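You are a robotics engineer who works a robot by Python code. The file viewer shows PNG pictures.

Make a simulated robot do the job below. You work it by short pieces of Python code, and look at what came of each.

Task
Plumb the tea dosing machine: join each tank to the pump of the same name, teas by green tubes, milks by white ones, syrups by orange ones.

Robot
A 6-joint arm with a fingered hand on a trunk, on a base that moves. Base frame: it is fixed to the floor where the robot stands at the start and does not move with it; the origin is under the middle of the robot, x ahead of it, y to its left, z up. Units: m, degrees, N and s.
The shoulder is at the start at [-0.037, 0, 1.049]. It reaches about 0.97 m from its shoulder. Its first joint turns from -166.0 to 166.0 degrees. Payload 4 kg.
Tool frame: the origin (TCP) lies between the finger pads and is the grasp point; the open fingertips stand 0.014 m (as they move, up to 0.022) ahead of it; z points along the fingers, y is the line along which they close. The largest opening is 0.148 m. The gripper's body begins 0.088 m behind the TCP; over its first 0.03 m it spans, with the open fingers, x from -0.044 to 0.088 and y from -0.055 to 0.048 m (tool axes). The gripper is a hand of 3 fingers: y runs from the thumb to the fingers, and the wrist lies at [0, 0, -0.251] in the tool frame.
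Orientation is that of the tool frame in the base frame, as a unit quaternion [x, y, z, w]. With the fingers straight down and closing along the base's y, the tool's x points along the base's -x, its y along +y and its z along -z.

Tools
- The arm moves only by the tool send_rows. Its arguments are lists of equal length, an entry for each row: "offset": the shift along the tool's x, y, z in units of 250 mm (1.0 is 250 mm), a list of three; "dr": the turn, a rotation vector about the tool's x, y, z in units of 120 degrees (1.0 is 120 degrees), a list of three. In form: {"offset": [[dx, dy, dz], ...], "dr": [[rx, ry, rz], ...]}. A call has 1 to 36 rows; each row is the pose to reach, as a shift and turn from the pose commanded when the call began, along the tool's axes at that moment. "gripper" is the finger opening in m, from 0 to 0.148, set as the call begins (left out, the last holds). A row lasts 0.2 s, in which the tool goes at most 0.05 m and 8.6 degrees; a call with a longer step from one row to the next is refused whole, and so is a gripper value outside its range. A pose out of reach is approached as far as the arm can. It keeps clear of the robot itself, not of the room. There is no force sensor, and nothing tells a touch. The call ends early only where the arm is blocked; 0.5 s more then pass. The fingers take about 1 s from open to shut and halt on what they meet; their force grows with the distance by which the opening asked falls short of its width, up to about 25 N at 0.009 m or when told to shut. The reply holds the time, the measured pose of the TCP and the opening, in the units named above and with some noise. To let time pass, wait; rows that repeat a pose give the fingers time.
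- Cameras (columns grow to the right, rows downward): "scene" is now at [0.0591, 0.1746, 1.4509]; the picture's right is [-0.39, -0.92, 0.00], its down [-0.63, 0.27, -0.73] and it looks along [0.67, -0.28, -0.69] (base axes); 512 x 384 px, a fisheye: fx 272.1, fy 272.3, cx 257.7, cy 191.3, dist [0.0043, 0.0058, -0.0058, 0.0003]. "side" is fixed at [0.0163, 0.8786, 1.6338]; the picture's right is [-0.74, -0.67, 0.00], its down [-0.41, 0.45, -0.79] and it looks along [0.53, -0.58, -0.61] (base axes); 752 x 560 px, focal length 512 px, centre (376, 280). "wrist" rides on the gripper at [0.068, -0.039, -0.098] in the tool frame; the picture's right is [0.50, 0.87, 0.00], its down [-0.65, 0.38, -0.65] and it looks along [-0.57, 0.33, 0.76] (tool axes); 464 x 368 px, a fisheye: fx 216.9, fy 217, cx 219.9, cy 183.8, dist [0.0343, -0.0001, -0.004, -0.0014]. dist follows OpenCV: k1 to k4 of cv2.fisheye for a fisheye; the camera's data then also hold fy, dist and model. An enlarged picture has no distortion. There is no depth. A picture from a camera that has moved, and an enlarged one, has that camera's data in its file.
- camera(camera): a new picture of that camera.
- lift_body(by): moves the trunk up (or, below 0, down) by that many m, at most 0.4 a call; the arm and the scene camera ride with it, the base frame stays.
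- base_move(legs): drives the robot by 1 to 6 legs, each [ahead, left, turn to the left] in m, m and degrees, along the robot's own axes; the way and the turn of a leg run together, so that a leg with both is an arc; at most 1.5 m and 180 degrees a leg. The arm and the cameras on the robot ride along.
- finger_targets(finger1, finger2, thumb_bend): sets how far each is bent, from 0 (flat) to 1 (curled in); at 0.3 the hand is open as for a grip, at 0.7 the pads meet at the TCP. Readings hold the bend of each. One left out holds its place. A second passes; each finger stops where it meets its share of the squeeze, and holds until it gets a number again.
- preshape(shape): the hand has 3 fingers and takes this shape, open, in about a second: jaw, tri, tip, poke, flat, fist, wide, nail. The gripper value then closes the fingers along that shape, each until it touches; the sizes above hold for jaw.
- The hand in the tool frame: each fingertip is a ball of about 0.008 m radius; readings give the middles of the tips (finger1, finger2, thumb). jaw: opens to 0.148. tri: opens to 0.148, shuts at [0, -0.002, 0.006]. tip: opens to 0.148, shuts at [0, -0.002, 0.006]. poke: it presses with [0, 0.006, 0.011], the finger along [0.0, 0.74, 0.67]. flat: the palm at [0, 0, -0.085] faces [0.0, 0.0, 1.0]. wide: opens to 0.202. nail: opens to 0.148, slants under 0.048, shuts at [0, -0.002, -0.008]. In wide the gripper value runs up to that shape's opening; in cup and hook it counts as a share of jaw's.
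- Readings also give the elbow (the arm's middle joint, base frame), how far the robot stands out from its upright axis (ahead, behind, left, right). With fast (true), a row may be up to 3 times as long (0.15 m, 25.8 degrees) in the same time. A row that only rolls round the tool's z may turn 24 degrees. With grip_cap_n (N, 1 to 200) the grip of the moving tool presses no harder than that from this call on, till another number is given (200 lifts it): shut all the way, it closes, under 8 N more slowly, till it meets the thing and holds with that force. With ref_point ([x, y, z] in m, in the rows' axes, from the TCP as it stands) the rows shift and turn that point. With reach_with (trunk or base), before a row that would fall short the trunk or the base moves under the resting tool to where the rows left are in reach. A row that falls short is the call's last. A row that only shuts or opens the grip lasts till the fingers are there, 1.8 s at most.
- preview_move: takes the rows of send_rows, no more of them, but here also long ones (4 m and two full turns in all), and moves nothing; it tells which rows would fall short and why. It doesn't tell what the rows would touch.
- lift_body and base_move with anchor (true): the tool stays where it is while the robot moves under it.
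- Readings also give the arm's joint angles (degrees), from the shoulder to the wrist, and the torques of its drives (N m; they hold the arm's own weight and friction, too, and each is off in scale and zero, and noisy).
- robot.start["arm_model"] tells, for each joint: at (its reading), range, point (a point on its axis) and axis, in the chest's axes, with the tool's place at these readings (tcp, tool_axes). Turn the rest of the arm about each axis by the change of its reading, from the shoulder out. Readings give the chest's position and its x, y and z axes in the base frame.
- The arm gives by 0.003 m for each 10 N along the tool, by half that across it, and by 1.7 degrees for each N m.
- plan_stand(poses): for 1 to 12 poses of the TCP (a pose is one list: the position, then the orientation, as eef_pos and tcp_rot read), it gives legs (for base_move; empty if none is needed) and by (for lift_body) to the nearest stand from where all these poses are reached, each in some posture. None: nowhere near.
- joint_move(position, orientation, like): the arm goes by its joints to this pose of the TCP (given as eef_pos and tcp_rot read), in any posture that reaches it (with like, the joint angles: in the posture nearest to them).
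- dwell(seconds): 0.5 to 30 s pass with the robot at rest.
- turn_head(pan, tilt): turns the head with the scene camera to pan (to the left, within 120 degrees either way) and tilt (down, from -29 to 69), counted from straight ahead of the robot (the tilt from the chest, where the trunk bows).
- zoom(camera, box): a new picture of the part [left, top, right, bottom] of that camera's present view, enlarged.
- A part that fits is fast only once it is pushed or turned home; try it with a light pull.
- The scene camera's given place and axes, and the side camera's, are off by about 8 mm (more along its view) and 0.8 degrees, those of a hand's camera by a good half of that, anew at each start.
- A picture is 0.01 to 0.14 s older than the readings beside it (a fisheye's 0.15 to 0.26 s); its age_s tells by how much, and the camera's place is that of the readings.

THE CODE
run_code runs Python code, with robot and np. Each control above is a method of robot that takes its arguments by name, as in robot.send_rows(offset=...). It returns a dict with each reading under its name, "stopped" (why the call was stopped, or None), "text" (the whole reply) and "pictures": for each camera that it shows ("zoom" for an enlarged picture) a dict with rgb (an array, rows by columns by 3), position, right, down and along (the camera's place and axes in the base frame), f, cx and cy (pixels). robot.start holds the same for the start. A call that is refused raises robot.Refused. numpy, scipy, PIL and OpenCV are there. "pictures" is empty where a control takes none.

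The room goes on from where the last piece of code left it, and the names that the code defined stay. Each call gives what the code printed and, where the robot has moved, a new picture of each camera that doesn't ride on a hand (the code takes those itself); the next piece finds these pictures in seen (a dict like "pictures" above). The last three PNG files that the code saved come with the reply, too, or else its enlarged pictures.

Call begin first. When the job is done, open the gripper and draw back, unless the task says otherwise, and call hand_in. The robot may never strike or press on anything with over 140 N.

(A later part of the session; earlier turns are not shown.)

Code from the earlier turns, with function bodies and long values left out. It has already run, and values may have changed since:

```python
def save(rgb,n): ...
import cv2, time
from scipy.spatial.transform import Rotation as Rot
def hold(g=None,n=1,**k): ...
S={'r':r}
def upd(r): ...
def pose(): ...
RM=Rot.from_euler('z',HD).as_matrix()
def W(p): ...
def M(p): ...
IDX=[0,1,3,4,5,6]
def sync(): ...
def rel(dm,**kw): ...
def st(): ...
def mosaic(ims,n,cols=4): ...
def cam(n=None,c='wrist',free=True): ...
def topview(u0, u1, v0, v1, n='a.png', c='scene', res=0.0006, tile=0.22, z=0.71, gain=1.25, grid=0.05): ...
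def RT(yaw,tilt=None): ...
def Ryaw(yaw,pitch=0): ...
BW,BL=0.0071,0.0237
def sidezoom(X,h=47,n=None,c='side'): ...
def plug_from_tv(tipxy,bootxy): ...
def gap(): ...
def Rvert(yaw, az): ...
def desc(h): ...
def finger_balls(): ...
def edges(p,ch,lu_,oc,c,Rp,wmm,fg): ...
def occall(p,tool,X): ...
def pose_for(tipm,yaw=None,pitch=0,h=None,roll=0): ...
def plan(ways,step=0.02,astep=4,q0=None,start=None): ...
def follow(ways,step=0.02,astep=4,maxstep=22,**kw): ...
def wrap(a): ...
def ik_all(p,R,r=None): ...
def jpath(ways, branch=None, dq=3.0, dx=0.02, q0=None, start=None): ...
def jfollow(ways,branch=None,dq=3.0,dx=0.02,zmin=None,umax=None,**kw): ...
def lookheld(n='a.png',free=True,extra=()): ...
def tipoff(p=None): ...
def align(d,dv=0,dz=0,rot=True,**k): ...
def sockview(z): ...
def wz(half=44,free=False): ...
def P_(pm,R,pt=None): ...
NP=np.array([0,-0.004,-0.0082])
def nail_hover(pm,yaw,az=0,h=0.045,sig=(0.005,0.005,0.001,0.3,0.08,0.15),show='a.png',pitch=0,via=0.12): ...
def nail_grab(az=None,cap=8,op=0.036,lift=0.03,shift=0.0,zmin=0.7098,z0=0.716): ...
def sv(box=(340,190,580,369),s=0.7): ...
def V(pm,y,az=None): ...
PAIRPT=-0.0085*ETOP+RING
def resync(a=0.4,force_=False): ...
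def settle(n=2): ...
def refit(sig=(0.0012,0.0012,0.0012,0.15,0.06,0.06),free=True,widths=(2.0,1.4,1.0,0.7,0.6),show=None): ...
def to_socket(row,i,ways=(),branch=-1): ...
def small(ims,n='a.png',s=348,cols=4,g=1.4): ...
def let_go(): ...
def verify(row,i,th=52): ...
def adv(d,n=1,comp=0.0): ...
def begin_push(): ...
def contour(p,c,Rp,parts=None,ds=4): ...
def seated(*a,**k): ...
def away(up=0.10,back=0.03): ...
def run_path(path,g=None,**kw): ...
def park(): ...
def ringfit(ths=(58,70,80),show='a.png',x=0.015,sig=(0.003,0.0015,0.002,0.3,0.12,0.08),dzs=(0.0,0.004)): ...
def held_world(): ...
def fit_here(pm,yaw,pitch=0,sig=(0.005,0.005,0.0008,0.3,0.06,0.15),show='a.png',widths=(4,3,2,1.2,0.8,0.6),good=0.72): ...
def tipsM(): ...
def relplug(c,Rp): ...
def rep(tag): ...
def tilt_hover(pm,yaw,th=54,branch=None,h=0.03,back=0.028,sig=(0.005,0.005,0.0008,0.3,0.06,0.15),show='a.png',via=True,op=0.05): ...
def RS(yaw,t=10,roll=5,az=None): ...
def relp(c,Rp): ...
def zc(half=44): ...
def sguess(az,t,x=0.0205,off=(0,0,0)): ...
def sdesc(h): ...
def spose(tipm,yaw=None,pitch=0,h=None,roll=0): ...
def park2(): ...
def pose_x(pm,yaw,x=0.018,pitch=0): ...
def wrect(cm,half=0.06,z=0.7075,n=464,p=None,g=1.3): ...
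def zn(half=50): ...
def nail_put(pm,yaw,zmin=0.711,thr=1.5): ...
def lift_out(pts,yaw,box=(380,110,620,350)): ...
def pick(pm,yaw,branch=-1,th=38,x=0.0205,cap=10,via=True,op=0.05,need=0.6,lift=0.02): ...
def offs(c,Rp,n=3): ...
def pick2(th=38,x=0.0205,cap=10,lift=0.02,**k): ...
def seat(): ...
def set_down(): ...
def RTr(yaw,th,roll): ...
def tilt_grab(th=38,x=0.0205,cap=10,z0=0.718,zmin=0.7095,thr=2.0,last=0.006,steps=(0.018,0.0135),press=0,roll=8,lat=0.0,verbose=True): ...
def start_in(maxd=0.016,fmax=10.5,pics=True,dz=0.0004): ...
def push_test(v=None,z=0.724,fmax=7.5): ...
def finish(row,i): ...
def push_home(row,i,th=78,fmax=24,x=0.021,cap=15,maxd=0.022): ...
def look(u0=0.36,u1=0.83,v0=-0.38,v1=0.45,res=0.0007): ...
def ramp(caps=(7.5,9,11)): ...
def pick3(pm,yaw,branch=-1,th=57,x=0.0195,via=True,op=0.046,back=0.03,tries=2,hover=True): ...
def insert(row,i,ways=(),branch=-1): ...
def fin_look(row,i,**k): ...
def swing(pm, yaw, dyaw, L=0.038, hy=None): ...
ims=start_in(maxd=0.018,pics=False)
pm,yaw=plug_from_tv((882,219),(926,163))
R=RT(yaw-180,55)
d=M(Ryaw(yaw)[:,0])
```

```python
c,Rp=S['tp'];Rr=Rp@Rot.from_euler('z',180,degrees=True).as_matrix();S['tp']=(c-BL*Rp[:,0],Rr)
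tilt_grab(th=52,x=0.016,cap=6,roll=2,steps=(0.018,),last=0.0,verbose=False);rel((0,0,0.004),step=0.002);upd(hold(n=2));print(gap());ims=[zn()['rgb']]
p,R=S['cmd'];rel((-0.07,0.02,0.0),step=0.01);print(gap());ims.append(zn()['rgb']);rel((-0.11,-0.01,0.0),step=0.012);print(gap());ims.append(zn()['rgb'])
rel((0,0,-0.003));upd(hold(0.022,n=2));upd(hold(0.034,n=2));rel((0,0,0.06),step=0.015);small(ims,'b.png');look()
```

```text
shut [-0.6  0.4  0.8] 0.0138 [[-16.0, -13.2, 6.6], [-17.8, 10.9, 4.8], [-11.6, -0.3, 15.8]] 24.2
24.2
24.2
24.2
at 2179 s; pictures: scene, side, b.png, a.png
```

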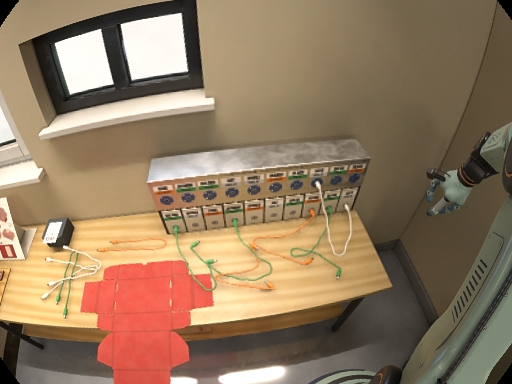

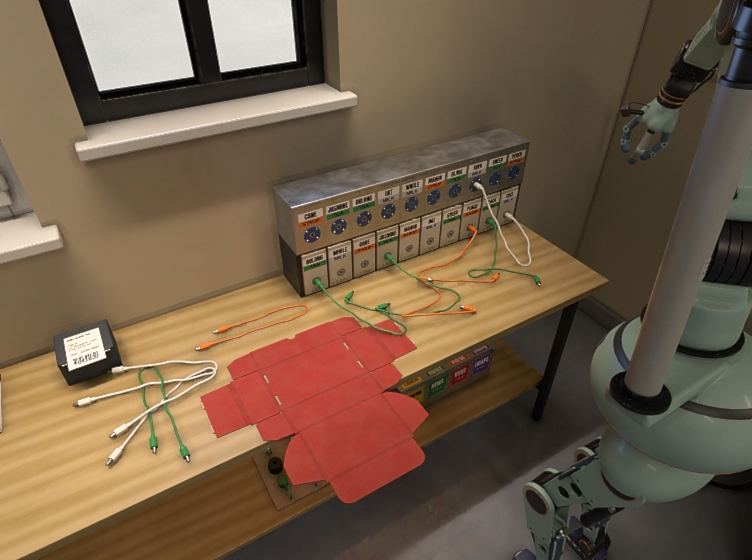

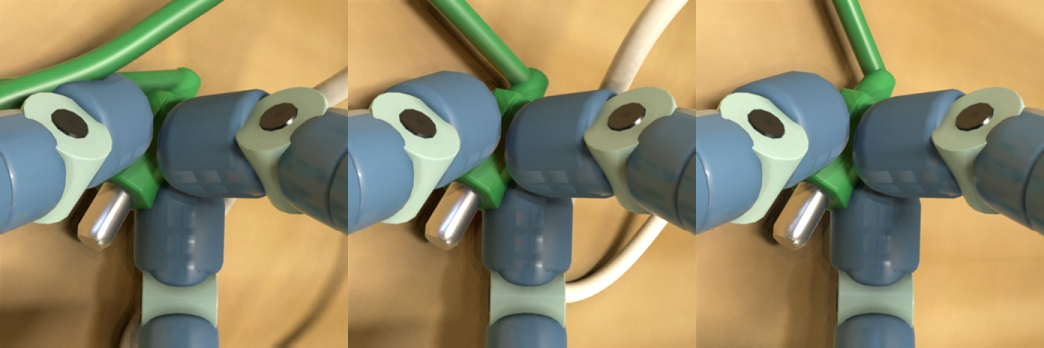

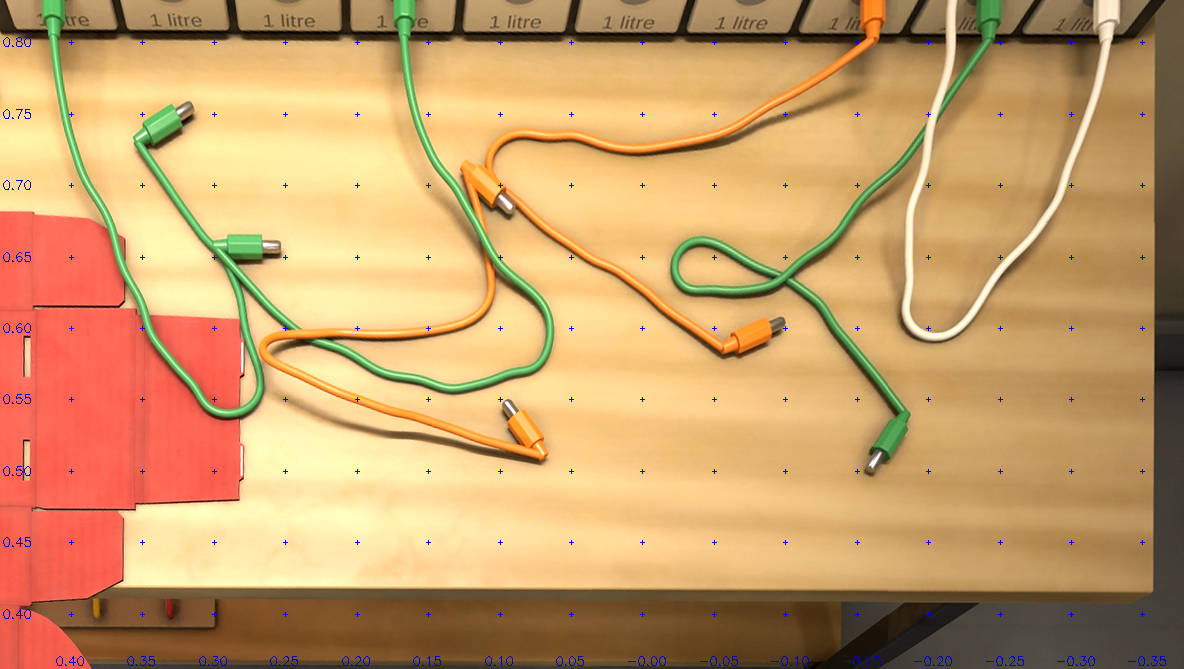

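```python
pm,yaw=plug_from_tv((784,322),(723,350));print(pm,yaw)
if pick3(pm,yaw,branch=-1):
    p1=S['pims'];rel((0,0,0.02),step=0.006)
    ok=insert('P',9,[pose_x((0.59,-0.15,0.81),-50),pose_x((0.63,-0.26,0.89),-20),pose_x((0.70,-0.297,0.905),0)]);print(ok);small(p1+S['ims'][-1:]+S.get('iims',[]))
```

```text
[ 0.5929 -0.0734  0.712 ] -65.3441012559183
plug [ 0.5932 -0.0742  0.7123] [-67.  -2.] {'x': [0.9, -0.1, 0.3, -13.5, 2.2, -1.4], 'inl': 93, 'n': 105, 'mad': 0.055}
shut [0.7 0.5 2.3] 0.0147 [[-18.5, -13.7, 1.9], [-20.9, 11.6, 1.7], [-14.8, -1.4, 14.8]] 25.5
eff tilt 59.6 side -0.3 tip [ 8.1  5.1 35.4] fingers [[-20.5, -13.3, 2.0], [-20.6, 14.0, -0.1], [-12.8, 1.8, 16.8]] {'x': [1.1, -0.4, 0.9, -3.1, 0.6, -0.3], 'inl': 79, 'n': 100, 'mad': 0.066} 0.0147
held True 27.4 seat 1.0
refit eff tilt 59.9 side 1.8 tip [ 9.2  4.2 35.2] fingers [[-19.5, -14.2, 3.7], [-20.2, 13.9, -0.7], [-16.2, -0.3, 14.7]] 79 98 0.072 28.4
ramped True seat 1.5
t 2218.3 M [ 0.744  -0.2972  0.9139] q [31.3, 55.2, 0.0, 90.2, -47.3, -37.0, 87.8] w 0.0142 err [-0.07  0.89  0.28] [ 0.07 -0.04 -0.07]
refit eff tilt 58.4 side 0.8 tip [ 8.9  4.5 35.8] fingers [[-20.4, -13.4, 3.3], [-20.9, 13.8, 0.6], [-16.0, -0.5, 14.9]] 90 107 0.062 27.4
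sockets ['P9'] off [0.7 0.7 0.5] res 0.1
refit eff tilt 58.3 side 0.9 tip [ 8.9  4.6 35.7] fingers [[-20.4, -13.4, 3.3], [-20.9, 13.8, 0.5], [-16.0, -0.5, 14.9]] 86 94 0.066 27.4
sockets ['P9'] off [1.  0.8 0.7] res 0.1
tipoff [-11.    0.8  -0.1]
[(2, 0.8, -0.5, 0.4, -0.0), (4, 3.5, -0.5, 0.2, 0.0), (6, 6.1, -0.1, 0.4, -0.3), (8, 7.8, -1.1, 0.4, -0.8), (10, 8.7, -3.3, 0.8, 0.5), (12, 8.7, -5.0, 1.1, 0.6), (14, 11.0, -5.9, 0.7, 1.4), (16, 12.4, -7.7, 0.3, 1.2), (18, 14.3, -9.6, 0.8, 1.3)] [[-4.3, -11.2, 4.4], [-6.7, 12.3, 5.1], [5.9, -0.0, 0.7]] 23.6
True
at 2228 s; pictures: scene, side, a.png
```

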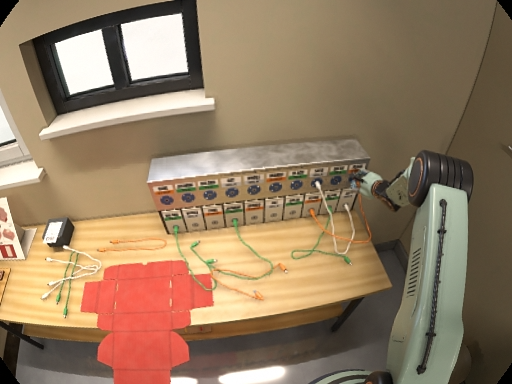

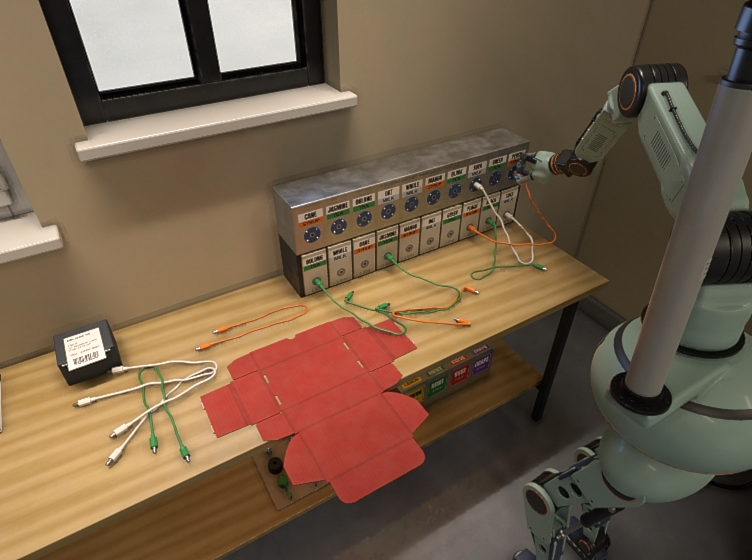

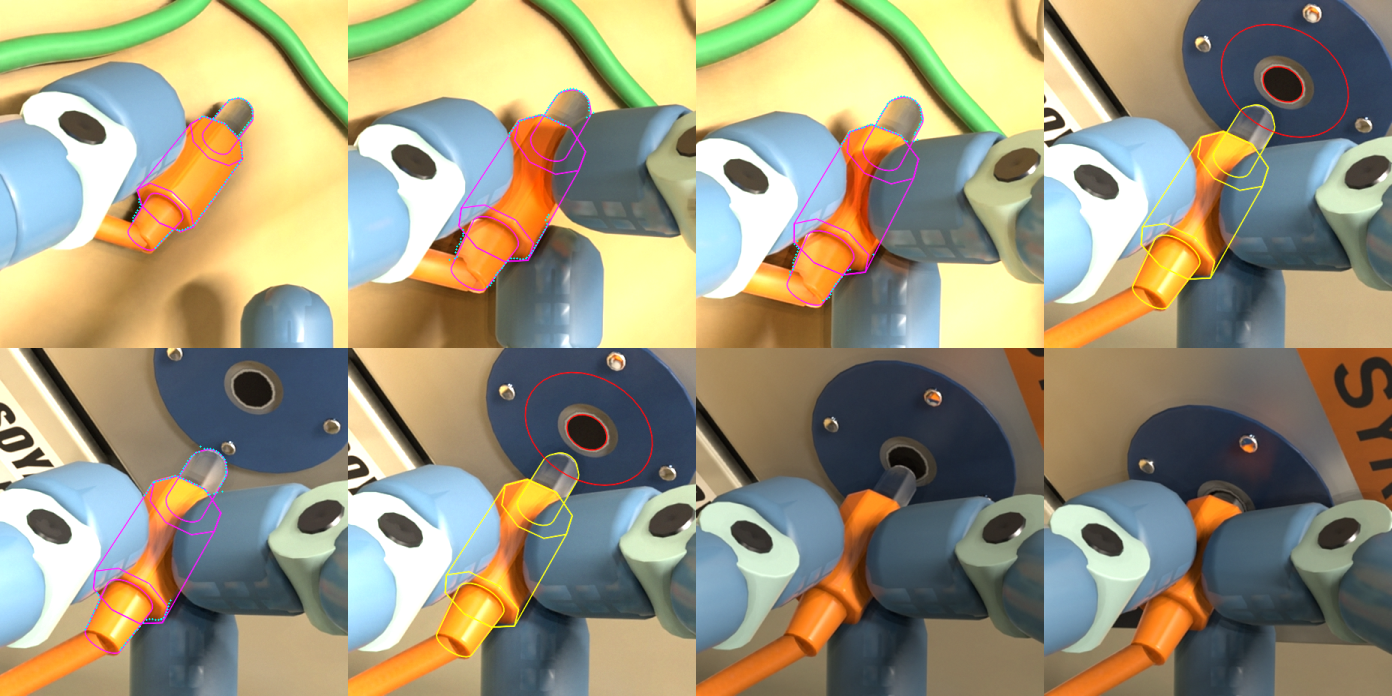

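```python
fin_look('P',9)
```

```text
body front to face 3.6 mm v,z [0.6 0.4] [ 0.7 -0.5] {'x': [1.4, 0.4, 0.5, -3.8, 0.5, 1.0], 'inl': 119, 'n': 127, 'mad': 0.057}
[ 3.4  1.3 -0.2] [[-5.8, -10.6, 4.3], [-6.1, 10.7, 6.2], [13.4, -0.2, 4.7]]
click False [(0, 0.2, 1.8, 1.7, 0.7), (2, 0.5, -1.8, 1.4, 0.2), (4, 0.7, -4.1, 0.9, 0.1), (6, 1.3, -9.8, 1.5, 2.3), (8, 2.0, -11.6, 1.4, 1.6), (10, 4.0, -13.0, 0.8, 1.3), (12, 6.1, -11.6, 0.8, -0.3), (14, 6.4, -14.0, 0.7, -0.2), (16, 8.2, -19.3, 1.1, -0.8), (18, 9.0, -22.6, 1.4, 1.0), (20, 9.6, -23.0, 1.0, -0.4), (22, 9.7, -26.7, 0.6, 0.2)] [[-8.6, -7.7, 3.3], [-6.7, 10.7, 5.3], [11.9, 0.3, 2.6]]
body front to face -2.6 mm v,z [0.3 0.4] [-0.1  0.2] {'x': [5.6, 0.3, 0.3, -0.4, -0.2, 0.1], 'inl': 121, 'n': 127, 'mad': 0.109}
HOME P 9
at 2262 s; pictures: scene, side, b.png, a.png
```

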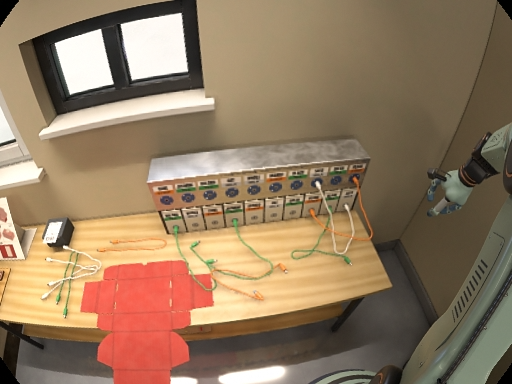

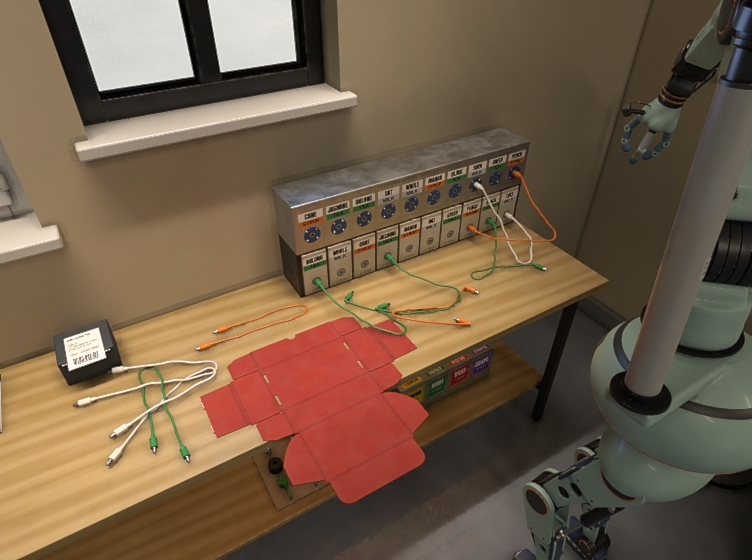

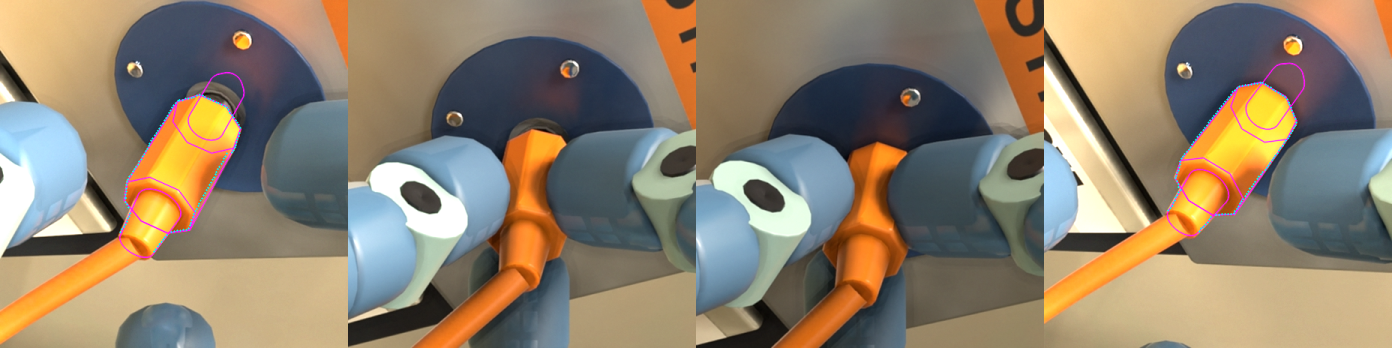

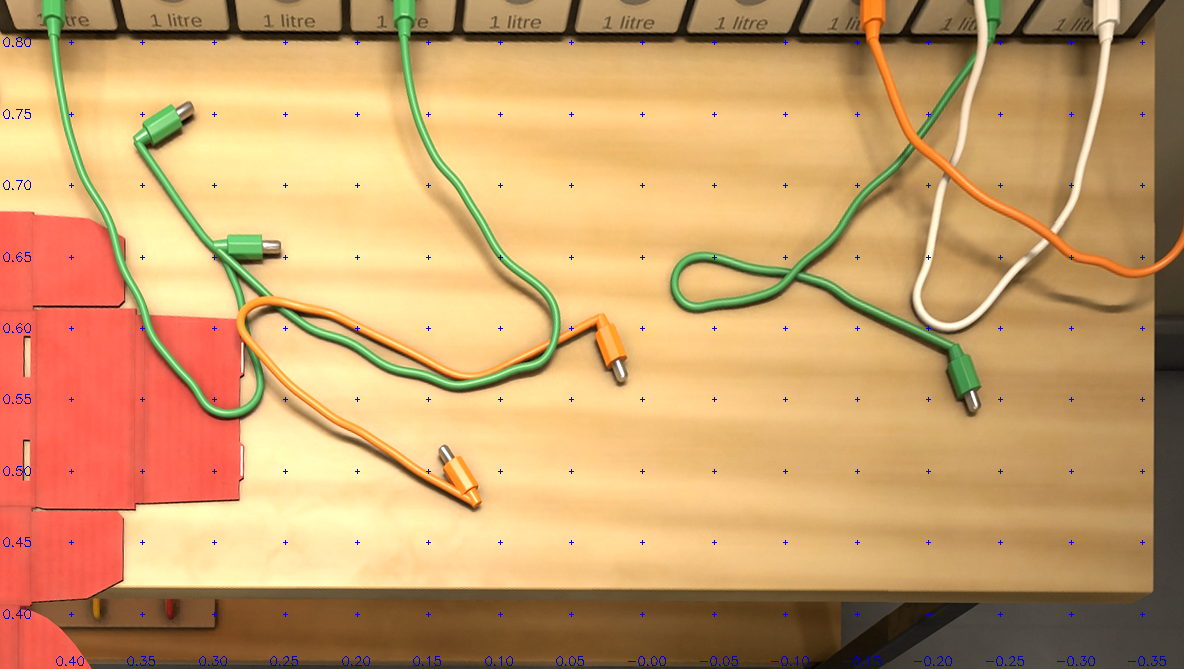

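```python
def relay(tip,boot,az,ways,op=0.032,cap=8,shift=0.0,lift=0.02):
    pm,yaw=plug_from_tv(tip,boot);nail_hover(pm,yaw,az=az,show=None);ims=list(S['ims'])
    if S['info']['inl']<80: mosaic(ims,'a.png');print('poor fit');return False
    w=nail_grab(cap=cap,op=op,lift=lift,shift=shift);ims+=S['ims']
    if w<0.008: small(ims);print('not held');return False
    jfollow([V(w_[:3],w_[3]) for w_ in ways],1,dq=2,dx=0.012);print('width',S['r']['width']);im=nail_put(ways[-1][:2],ways[-1][3])
    small(ims,'b.png',g=1.1);save(im,'a.png');return True
relay((622,383),(600,316),180,[(0.63,0.0,0.745,-100),(0.69,0.03,0.745,-30)])
```

```text
plug [0.5866 0.0227 0.7123] [-158.6   -2.3] {'x': [1.0, 0.0, 0.4, -0.2, 3.3, 2.1], 'inl': 157, 'n': 163, 'mad': 0.079}
[(0.7136, 0.5), (0.7128, 1.5)] width 0.0181 0.0169 [[-8.0, -12.1, -9.6], [-8.3, 14.8, -9.2], [13.7, 0.1, -9.7]]
width 0.0168
put at 0.7115000000000004
at 2307 s; pictures: scene, side, b.png, a.png
```

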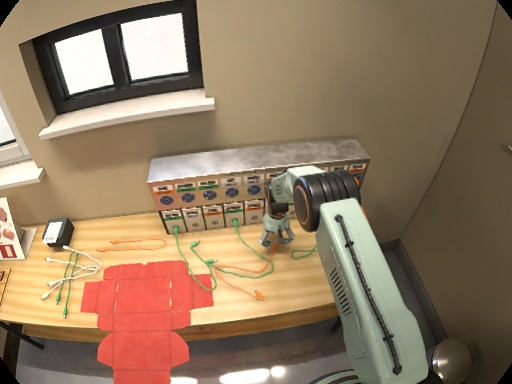

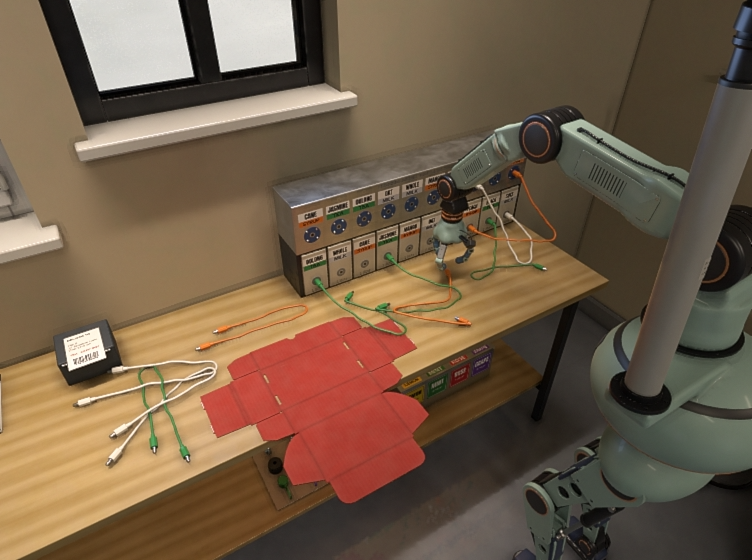

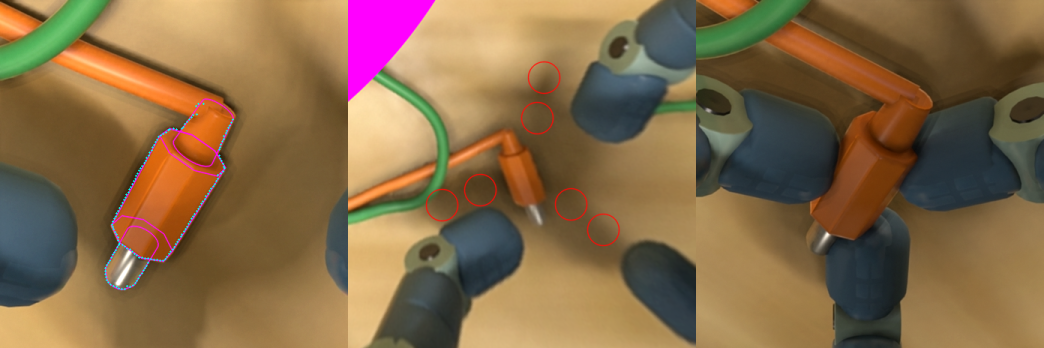

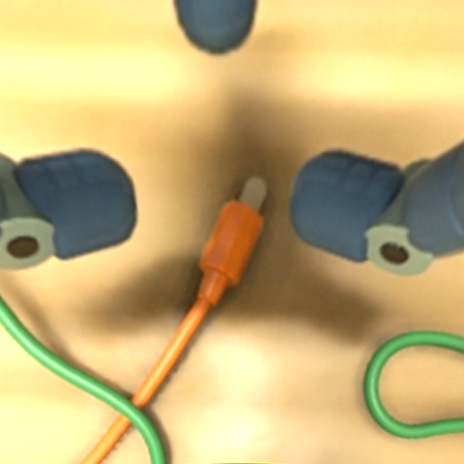

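```python
def do(tip,boot,row,i,ways=(),up=0.02,pre=True,branch=-1,fin=True,**k):
    pm,yaw=plug_from_tv(tip,boot);print(pm,yaw)
    if pre: rel((-0.02,0,0.05),step=0.02)
    if not pick3(pm,yaw,branch=branch,**k): return False
    p1=list(S['pims']);rel((0,0,up),step=0.006);S['iims']=[]
    ok=insert(row,i,[pose_x(w[:3],w[3]) for w in ways]);small(p1[:1]+p1[-1:]+(S['iims'][1:2]+S['iims'][-1:] if S['iims'] else S['ims']),'c.png',g=1.15)
    if ok and fin: return fin_look(row,i)
    return ok
do((257,179),(206,304),'T',4)
```

```text
[0.6824 0.0319 0.712 ] -22.19545952867892
plug [0.6842 0.0311 0.7122] [-24.4  -1.8] {'x': [2.0, -0.0, 0.2, -7.3, 1.9, -2.1], 'inl': 105, 'n': 112, 'mad': 0.041}
shut [0.3 1.  2.8] 0.0133 [[-18.7, -14.4, 2.6], [-21.3, 11.1, 1.6], [-14.3, -1.0, 14.8]] 25.6
eff tilt 58.2 side 2.1 tip [ 8.7  5.8 36.8] fingers [[-20.4, -13.6, 2.7], [-21.4, 13.6, 1.4], [-15.6, -0.1, 16.1]] {'x': [1.4, 0.3, 0.0, -5.3, -0.9, 2.0], 'inl': 91, 'n': 103, 'mad': 0.055} 0.0122
held True 27.2 seat 2.1
refit eff tilt 61.5 side 1.2 tip [ 7.1  5.1 37.4] fingers [[-21.1, -11.8, 3.3], [-20.1, 12.7, 2.2], [-17.5, 1.5, 13.5]] 61 68 0.046 24.5
ramped True seat 2.7
t 2347.0 M [0.7427 0.0933 0.7644] q [-11.5, 70.9, 0.0, 93.5, 15.1, -51.4, 55.8] w 0.0109 err [-0.99  0.4   1.01] [ 0.02 -0.11  0.  ]
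refit eff tilt 61.0 side 1.6 tip [ 7.7  5.1 36.7] fingers [[-20.7, -12.0, 2.8], [-19.6, 12.5, 1.7], [-17.2, 1.8, 13.3]] 58 72 0.067 24.5
sockets ['T4'] off [0.3 0.5 0.2] res 0.0
refit eff tilt 61.0 side 2.0 tip [ 7.9  4.9 36.3] fingers [[-19.4, -12.4, 2.7], [-20.7, 12.8, 1.0], [-16.1, 0.9, 14.5]] 60 76 0.057 25.2
sockets ['T4'] off [ 0.2 -0.1  0.4] res 0.0
tipoff [-11.6   0.6  -0.5]
[(2, 2.1, 1.1, -0.1, -0.6), (4, 3.5, -1.0, -0.3, 0.4), (6, 5.3, -1.9, -0.7, -0.4), (8, 6.7, -4.2, -0.2, 1.0), (10, 8.7, -4.3, -0.8, 0.5), (12, 9.3, -5.4, -0.1, 0.7), (14, 12.4, -6.2, -0.5, 0.7), (16, 12.5, -10.9, -0.0, 1.8)] [[-6.7, -13.4, 6.5], [-6.6, 11.2, 5.9], [4.3, -0.7, 1.8]] 24.7
body front to face 5.0 mm v,z [-0.2  0.7] [0.4 0.1] {'x': [-0.0, -0.4, 0.7, -3.7, -0.1, 0.6], 'inl': 117, 'n': 124, 'mad': 0.046}
[1.2 1.1 1. ] [[-6.0, -11.6, 4.7], [-6.2, 10.2, 6.4], [14.9, -0.0, 5.9]]
click True [(0, 0.0, 1.2, 1.4, 1.1), (2, 0.2, -1.4, 1.1, 0.1), (4, 1.4, -6.8, 0.6, 1.0), (6, 2.3, -10.3, 0.9, 1.0), (8, 2.8, -12.2, 0.7, 0.9), (10, 6.6, -9.6, 0.8, 1.4), (12, 7.1, -11.7, 0.2, 0.1), (14, 7.4, -15.8, 0.4, 0.2), (16, 8.6, -21.2, 1.1, 0.9)] [[-7.1, -10.7, 5.1], [-5.9, 10.4, 6.1], [12.3, 0.4, 4.8]]
body front to face -0.7 mm v,z [-0.1  0.3] [-0.6 -0.8] {'x': [1.7, 0.2, 0.5, 20.0, 0.5, -0.7], 'inl': 122, 'n': 125, 'mad': 0.058}
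HOME T 4
at 2392 s; pictures: scene, side, c.png, b.png, a.png
```

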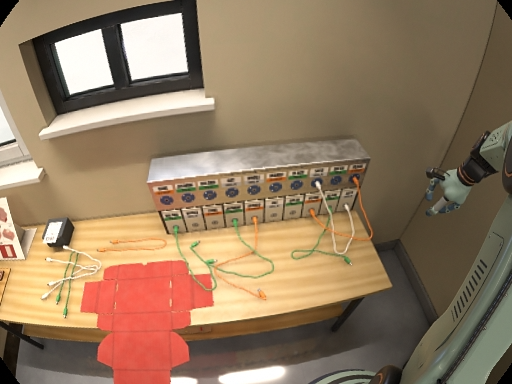

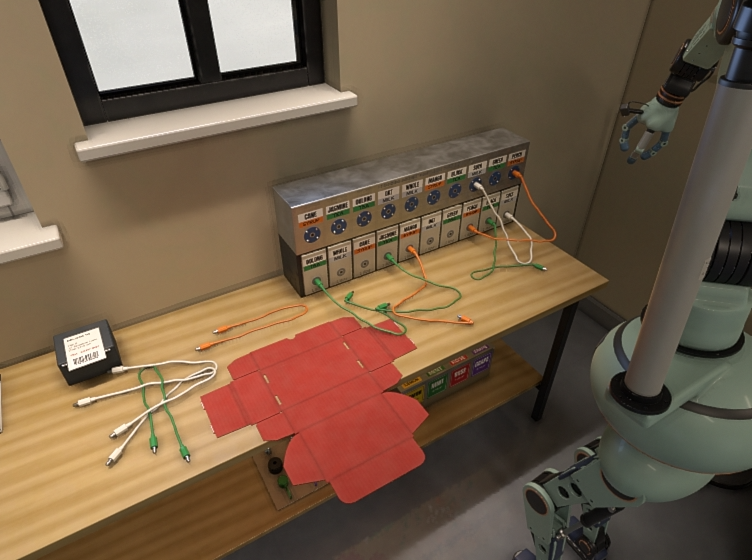

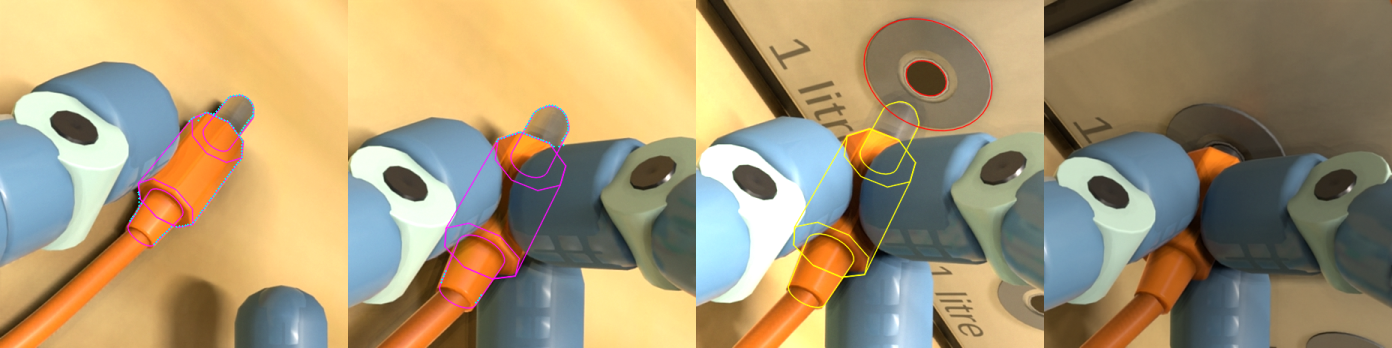

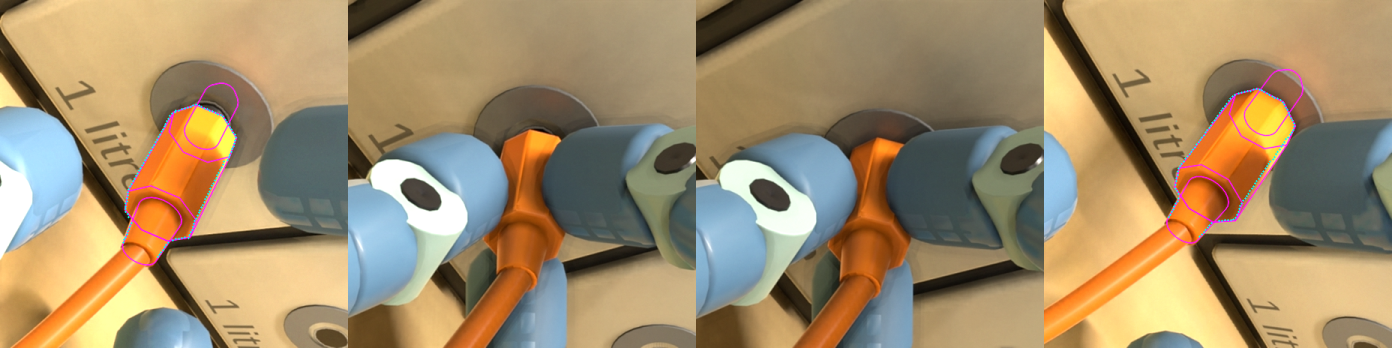

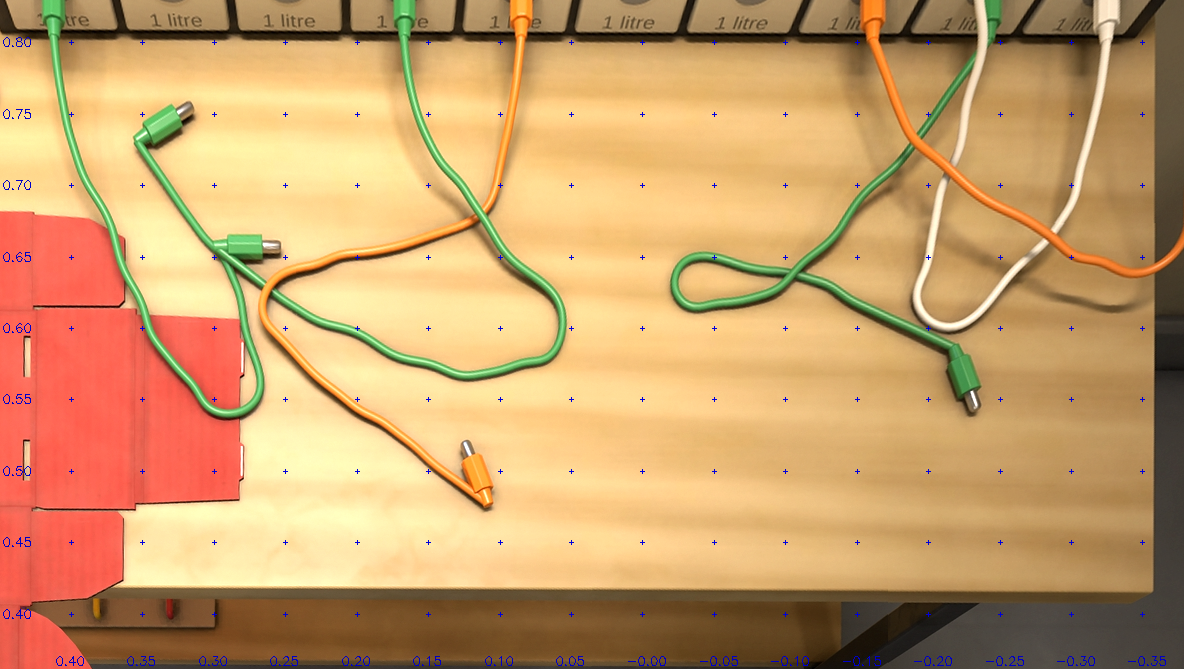

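```python
upd(robot.turn_head(pan=100,tilt=50));a=cam(c='scene')['rgb'];upd(robot.turn_head(pan=55,tilt=45));b=cam(c='scene')['rgb'];save(np.hstack([a,b]),'b.png')
topview(0.36,0.95,0.40,1.20,res=0.0008);print(S['r']['text'])
```

```text
time_s: 2395.8
eef_pos: [0.3504, -0.4993, 1.0778]
tcp_rot: [0.985, 0.115, 0.119, 0.051]
width: 0.0399
shape: jaw
bend: [0.59, 0.59, 0.59]
fingertips: [[0.0239, 0.0145, 0.0061], [-0.0241, 0.0139, 0.0058], [-0.0004, -0.0283, 0.006]]
joint angles: [47.9, 24.3, 0.0, 94.9, 19.5, 48.9, 0.7]
joint torques: [1.47, -15.65, -0.24, -6.38, 0.29, 0.05, 0.01]
elbow: [0.1623, -0.1958, 1.4729]
trunk travel left (down, up): [-0.309, 0.008]
robot x, y, heading: [0.0702, -0.0215, -17.0]
stands out: [0.466, 0.26, 0.412, 0.44]
chest position: [0.0294, -0.0086, 1.1635]
chest axes: [[0.9541, -0.2868, -0.0859], [0.2879, 0.9577, 0.0], [0.0823, -0.0247, 0.9963]]
head pan, tilt: [55.0, 44.9]
at 2396 s; pictures: scene, side, b.png, a.png
```

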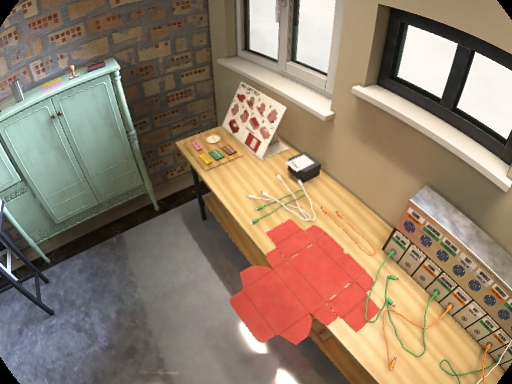

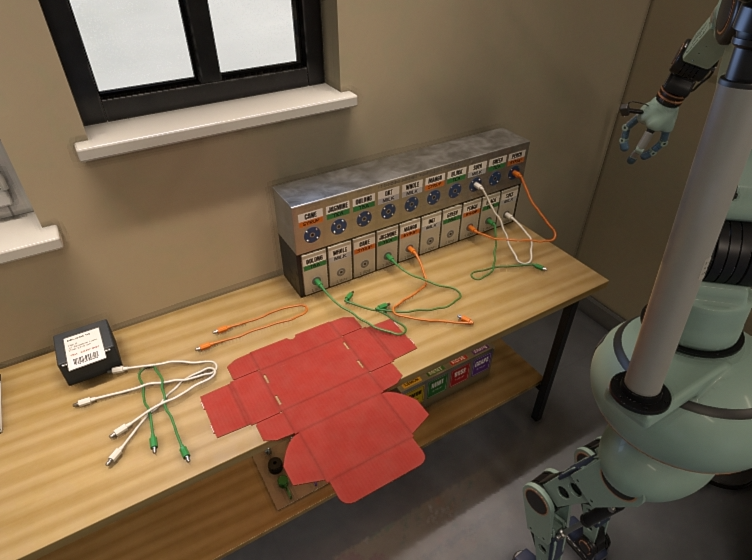

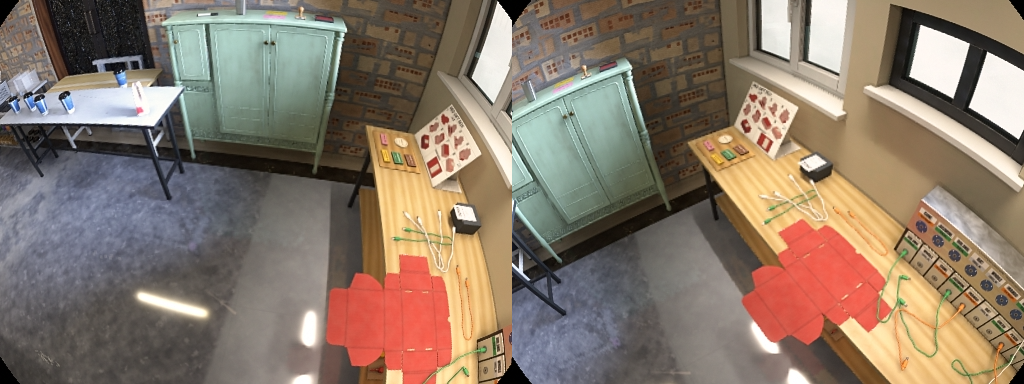

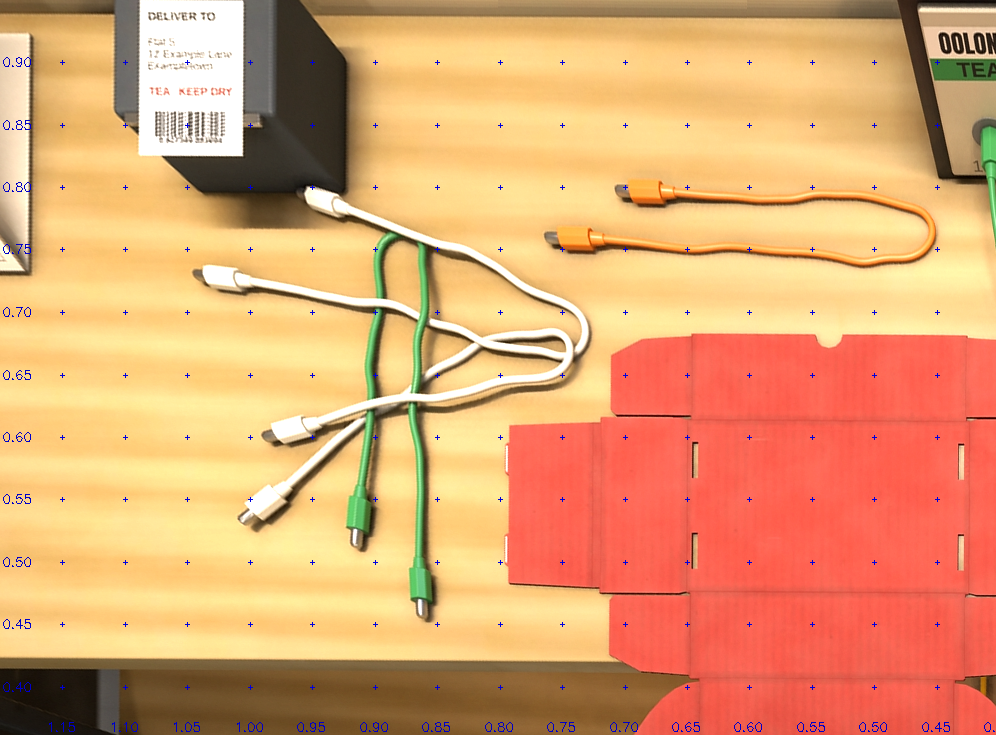

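```python
def basepos():
    x,y,h=S['r']['robot x, y, heading'];return M([x,y,0])[:2],h
HD=-16.7
def drive(pts):
    for u,v in pts:
        x,y,h=S['r']['robot x, y, heading'];d=W([u,v,0])[:2]-[x,y];a=np.radians(h);dh=HD-h
        r=upd(robot.base_move(legs=[[float(d[0]*np.cos(a)+d[1]*np.sin(a)),float(-d[0]*np.sin(a)+d[1]*np.cos(a)),float(dh) if abs(dh)>1.5 else 0.0]]))
        if r.get('stopped'): print(r['text']);break
    upd(hold(n=2));sync();S['rs']=S['cmd'][0].copy();print('base',basepos())
print(np.degrees(np.arctan2(RM[1,0],RM[0,0])),basepos())
jfollow([V((0.50,-0.05,1.10),0,0)],1,dq=3.8,dx=0.035);upd(robot.turn_head(pan=0,tilt=50))
drive([(-0.08,0.0),(-0.08,1.0),(0.08,1.02)])
```

```text
-16.7 (array([ 0.0734, -0.0004]), -17.0)
base (array([0.0755, 1.0154]), -16.8)
at 2414 s; pictures: scene, side
```

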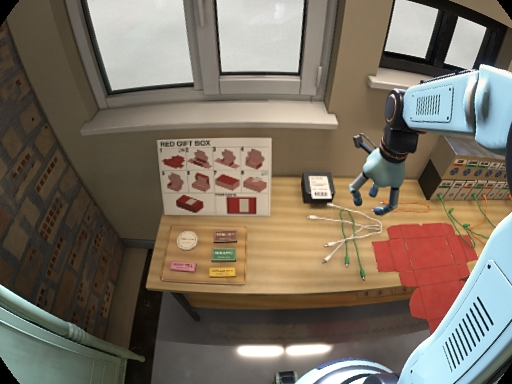

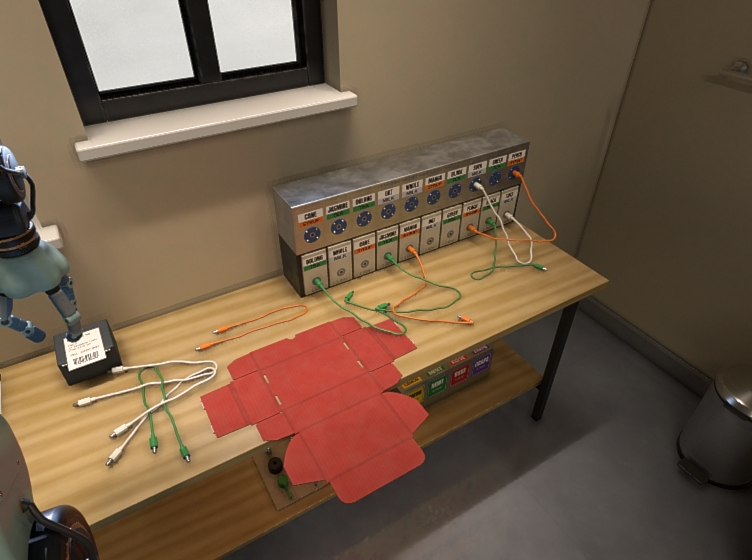

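```python
S['tv']=(0.95,1.20,0.0008,0.710)
pm,yaw=plug_from_tv((263,437),(322,421));print(pm,yaw)
for az in(0,180): print(az,[np.round(q[IDX]).tolist() for q in ik_all(*P_(pm,Rvert(yaw,az),NP))])
nail_hover(pm,yaw,az=0);st()
```

```text
[0.608  0.9617 0.712 ] 105.1729153455253
0 [[5.0, 66.0, 84.0, 1.0, 26.0, -22.0]]
180 [[6.0, 65.0, 86.0, 1.0, 24.0, 158.0]]
plug [0.6029 0.9635 0.714 ] [105.4   2.2] {'x': [0.9, 4.4, 1.9, 7.3, -2.2, 0.4], 'inl': 148, 'n': 167, 'mad': 0.122}
t 2422.2 M [0.6117 0.9656 0.7477] q [5.3, 59.6, 0.0, 87.7, 1.4, 27.8, -21.7] w 0.0473 err [-0.12  2.91 -1.1 ] [ 0.26 -0.01 -0.09]
at 2422 s; pictures: scene, side, a.png
```

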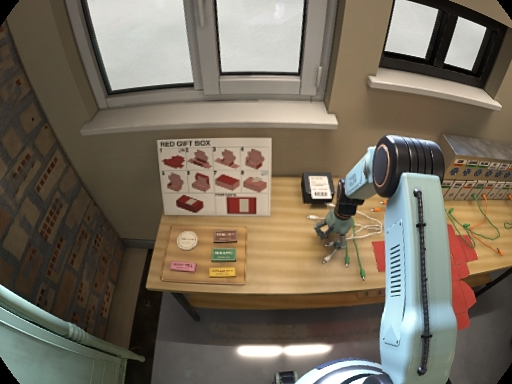

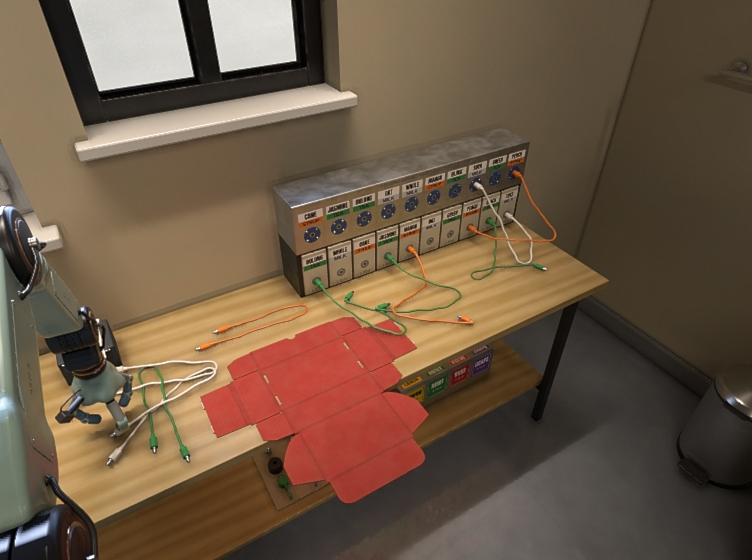

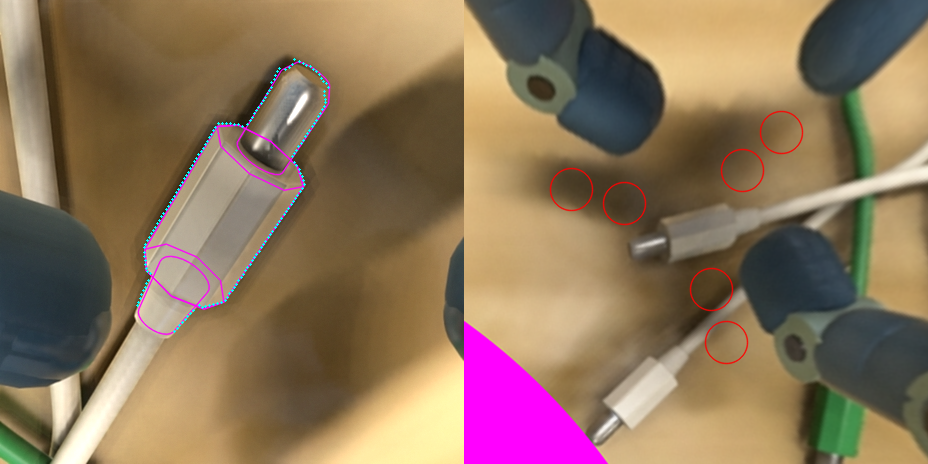

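```python
c,Rp=S['tp'];c=c.copy();c[2]=0.7125;S['tp']=(c,Rp);sync()
w=nail_grab(cap=10,op=0.027);save(S['ims'][0],'b.png')
if w>0.008: lift_out([(0.62,0.92,0.86),(0.63,0.87,1.0),(0.63,0.86,1.10),(0.63,0.86,1.20),(0.62,0.86,1.32)],yaw,box=(40,250,280,490))
```

```text
[(0.7144, 0.3), (0.7136, 1.6)] width 0.014 0.0139 [[-4.6, -11.2, -10.9], [-8.0, 13.6, -7.6], [12.0, -1.5, -10.4]]
0.0131 0.0117 0.0123 0.012 0.0119
at 2453 s; pictures: scene, side, b.png, a.png
```

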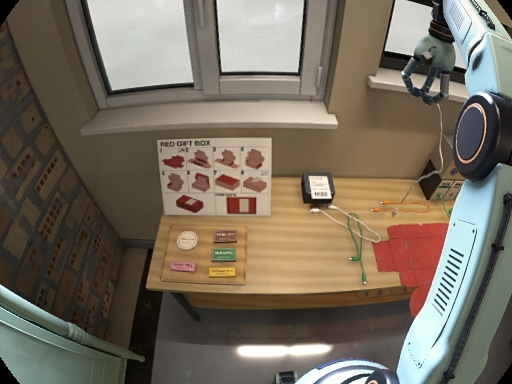

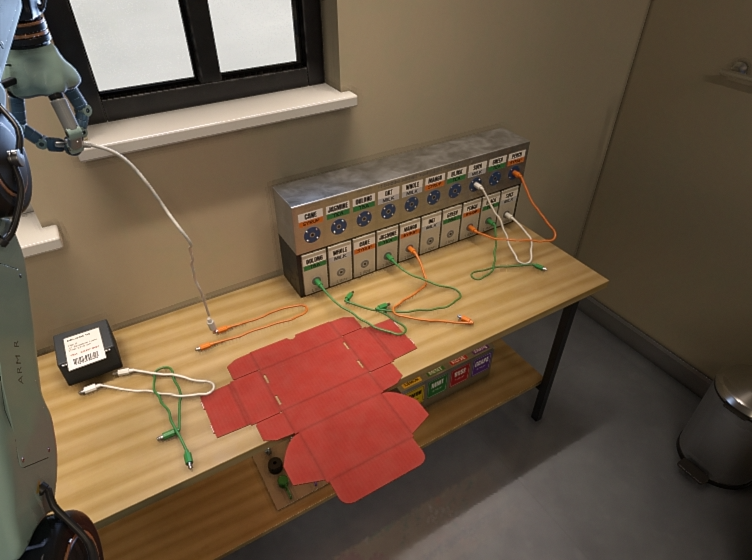

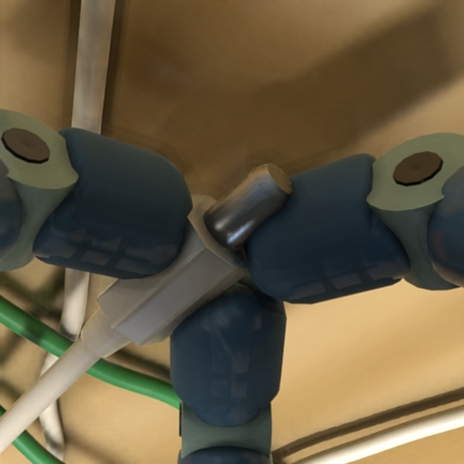

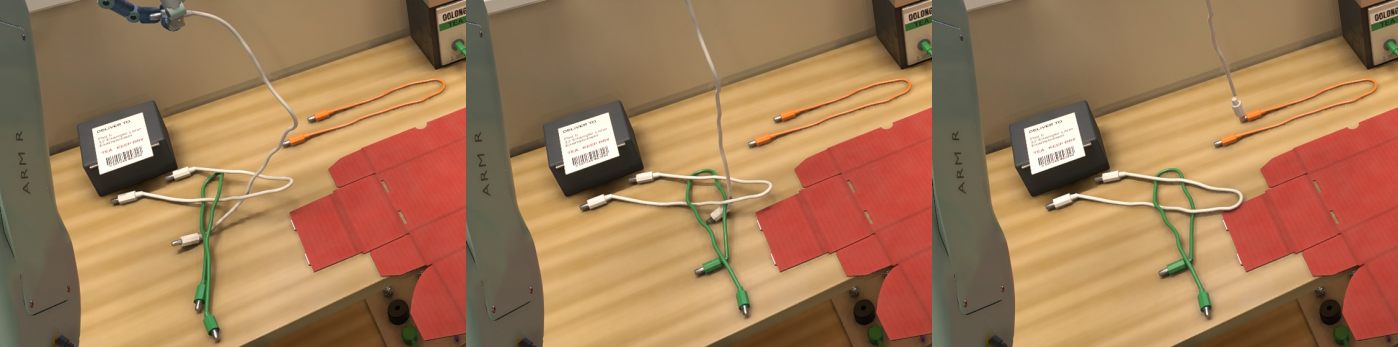

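```python
def carry_back(yaw,dv=0.10,z=1.32,vend=0.02):
    b,_=basepos();jfollow([V((0.66,b[1]+dv*0.5,z),yaw)],1,dq=1.5,dx=0.012);upd(robot.dwell(seconds=1))
    drive([(-0.01,b[1])]);b,_=basepos();jfollow([V((b[0]+0.66,b[1]+dv,z),yaw)],1,dq=1.5,dx=0.012);drive([(-0.08,b[1]-0.1)]);print(S['r']['width'])
    drive([(-0.08,vend)]);print(S['r']['width']);b,_=basepos();jfollow([V((b[0]+0.57,b[1]+dv,z),yaw)],1,dq=1.5,dx=0.012);drive([(0.07,vend)]);st()
print([np.round(q[IDX]).tolist() for q in ik_all(*V((0.075+0.66,1.115,1.32),yaw))])
carry_back(yaw)
```

```text
[]
Traceback (most recent call last):
  File "code187", line 7, in <module>
    carry_back(yaw)
    ~~~~~~~~~~^^^^^
  File "code187", line 3, in carry_back
    b,_=basepos();jfollow([V((0.66,b[1]+dv*0.5,z),yaw)],1,dq=1.5,dx=0.012);upd(robot.dwell(seconds=1))
                  ~~~~~~~^^^^^^^^^^^^^^^^^^^^^^^^^^^^^^^^^^^^^^^^^^^^^^^^^
  File "code64", line 29, in jfollow
    path,Q=jpath(ways,branch,dq,dx);P=np.array([M(p+R@[0,0,0.035]) for p,R in path])
           ~~~~~^^^^^^^^^^^^^^^^^^^
  File "code64", line 21, in jpath
    if not sols: raise RuntimeError('no IK for way %d at %s: %s'%(k,M(p),ik_all(p,R)))
                 ^^^^^^^^^^^^^^^^^^^^^^^^^^^^^^^^^^^^^^^^^^^^^^^^^^^^^^^^^^^^^^^^^^^^^
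RuntimeError: no IK for way 0 at [0.6639 1.0665 1.3118]: []
at 2453 s; pictures: none, as the robot has not moved
```

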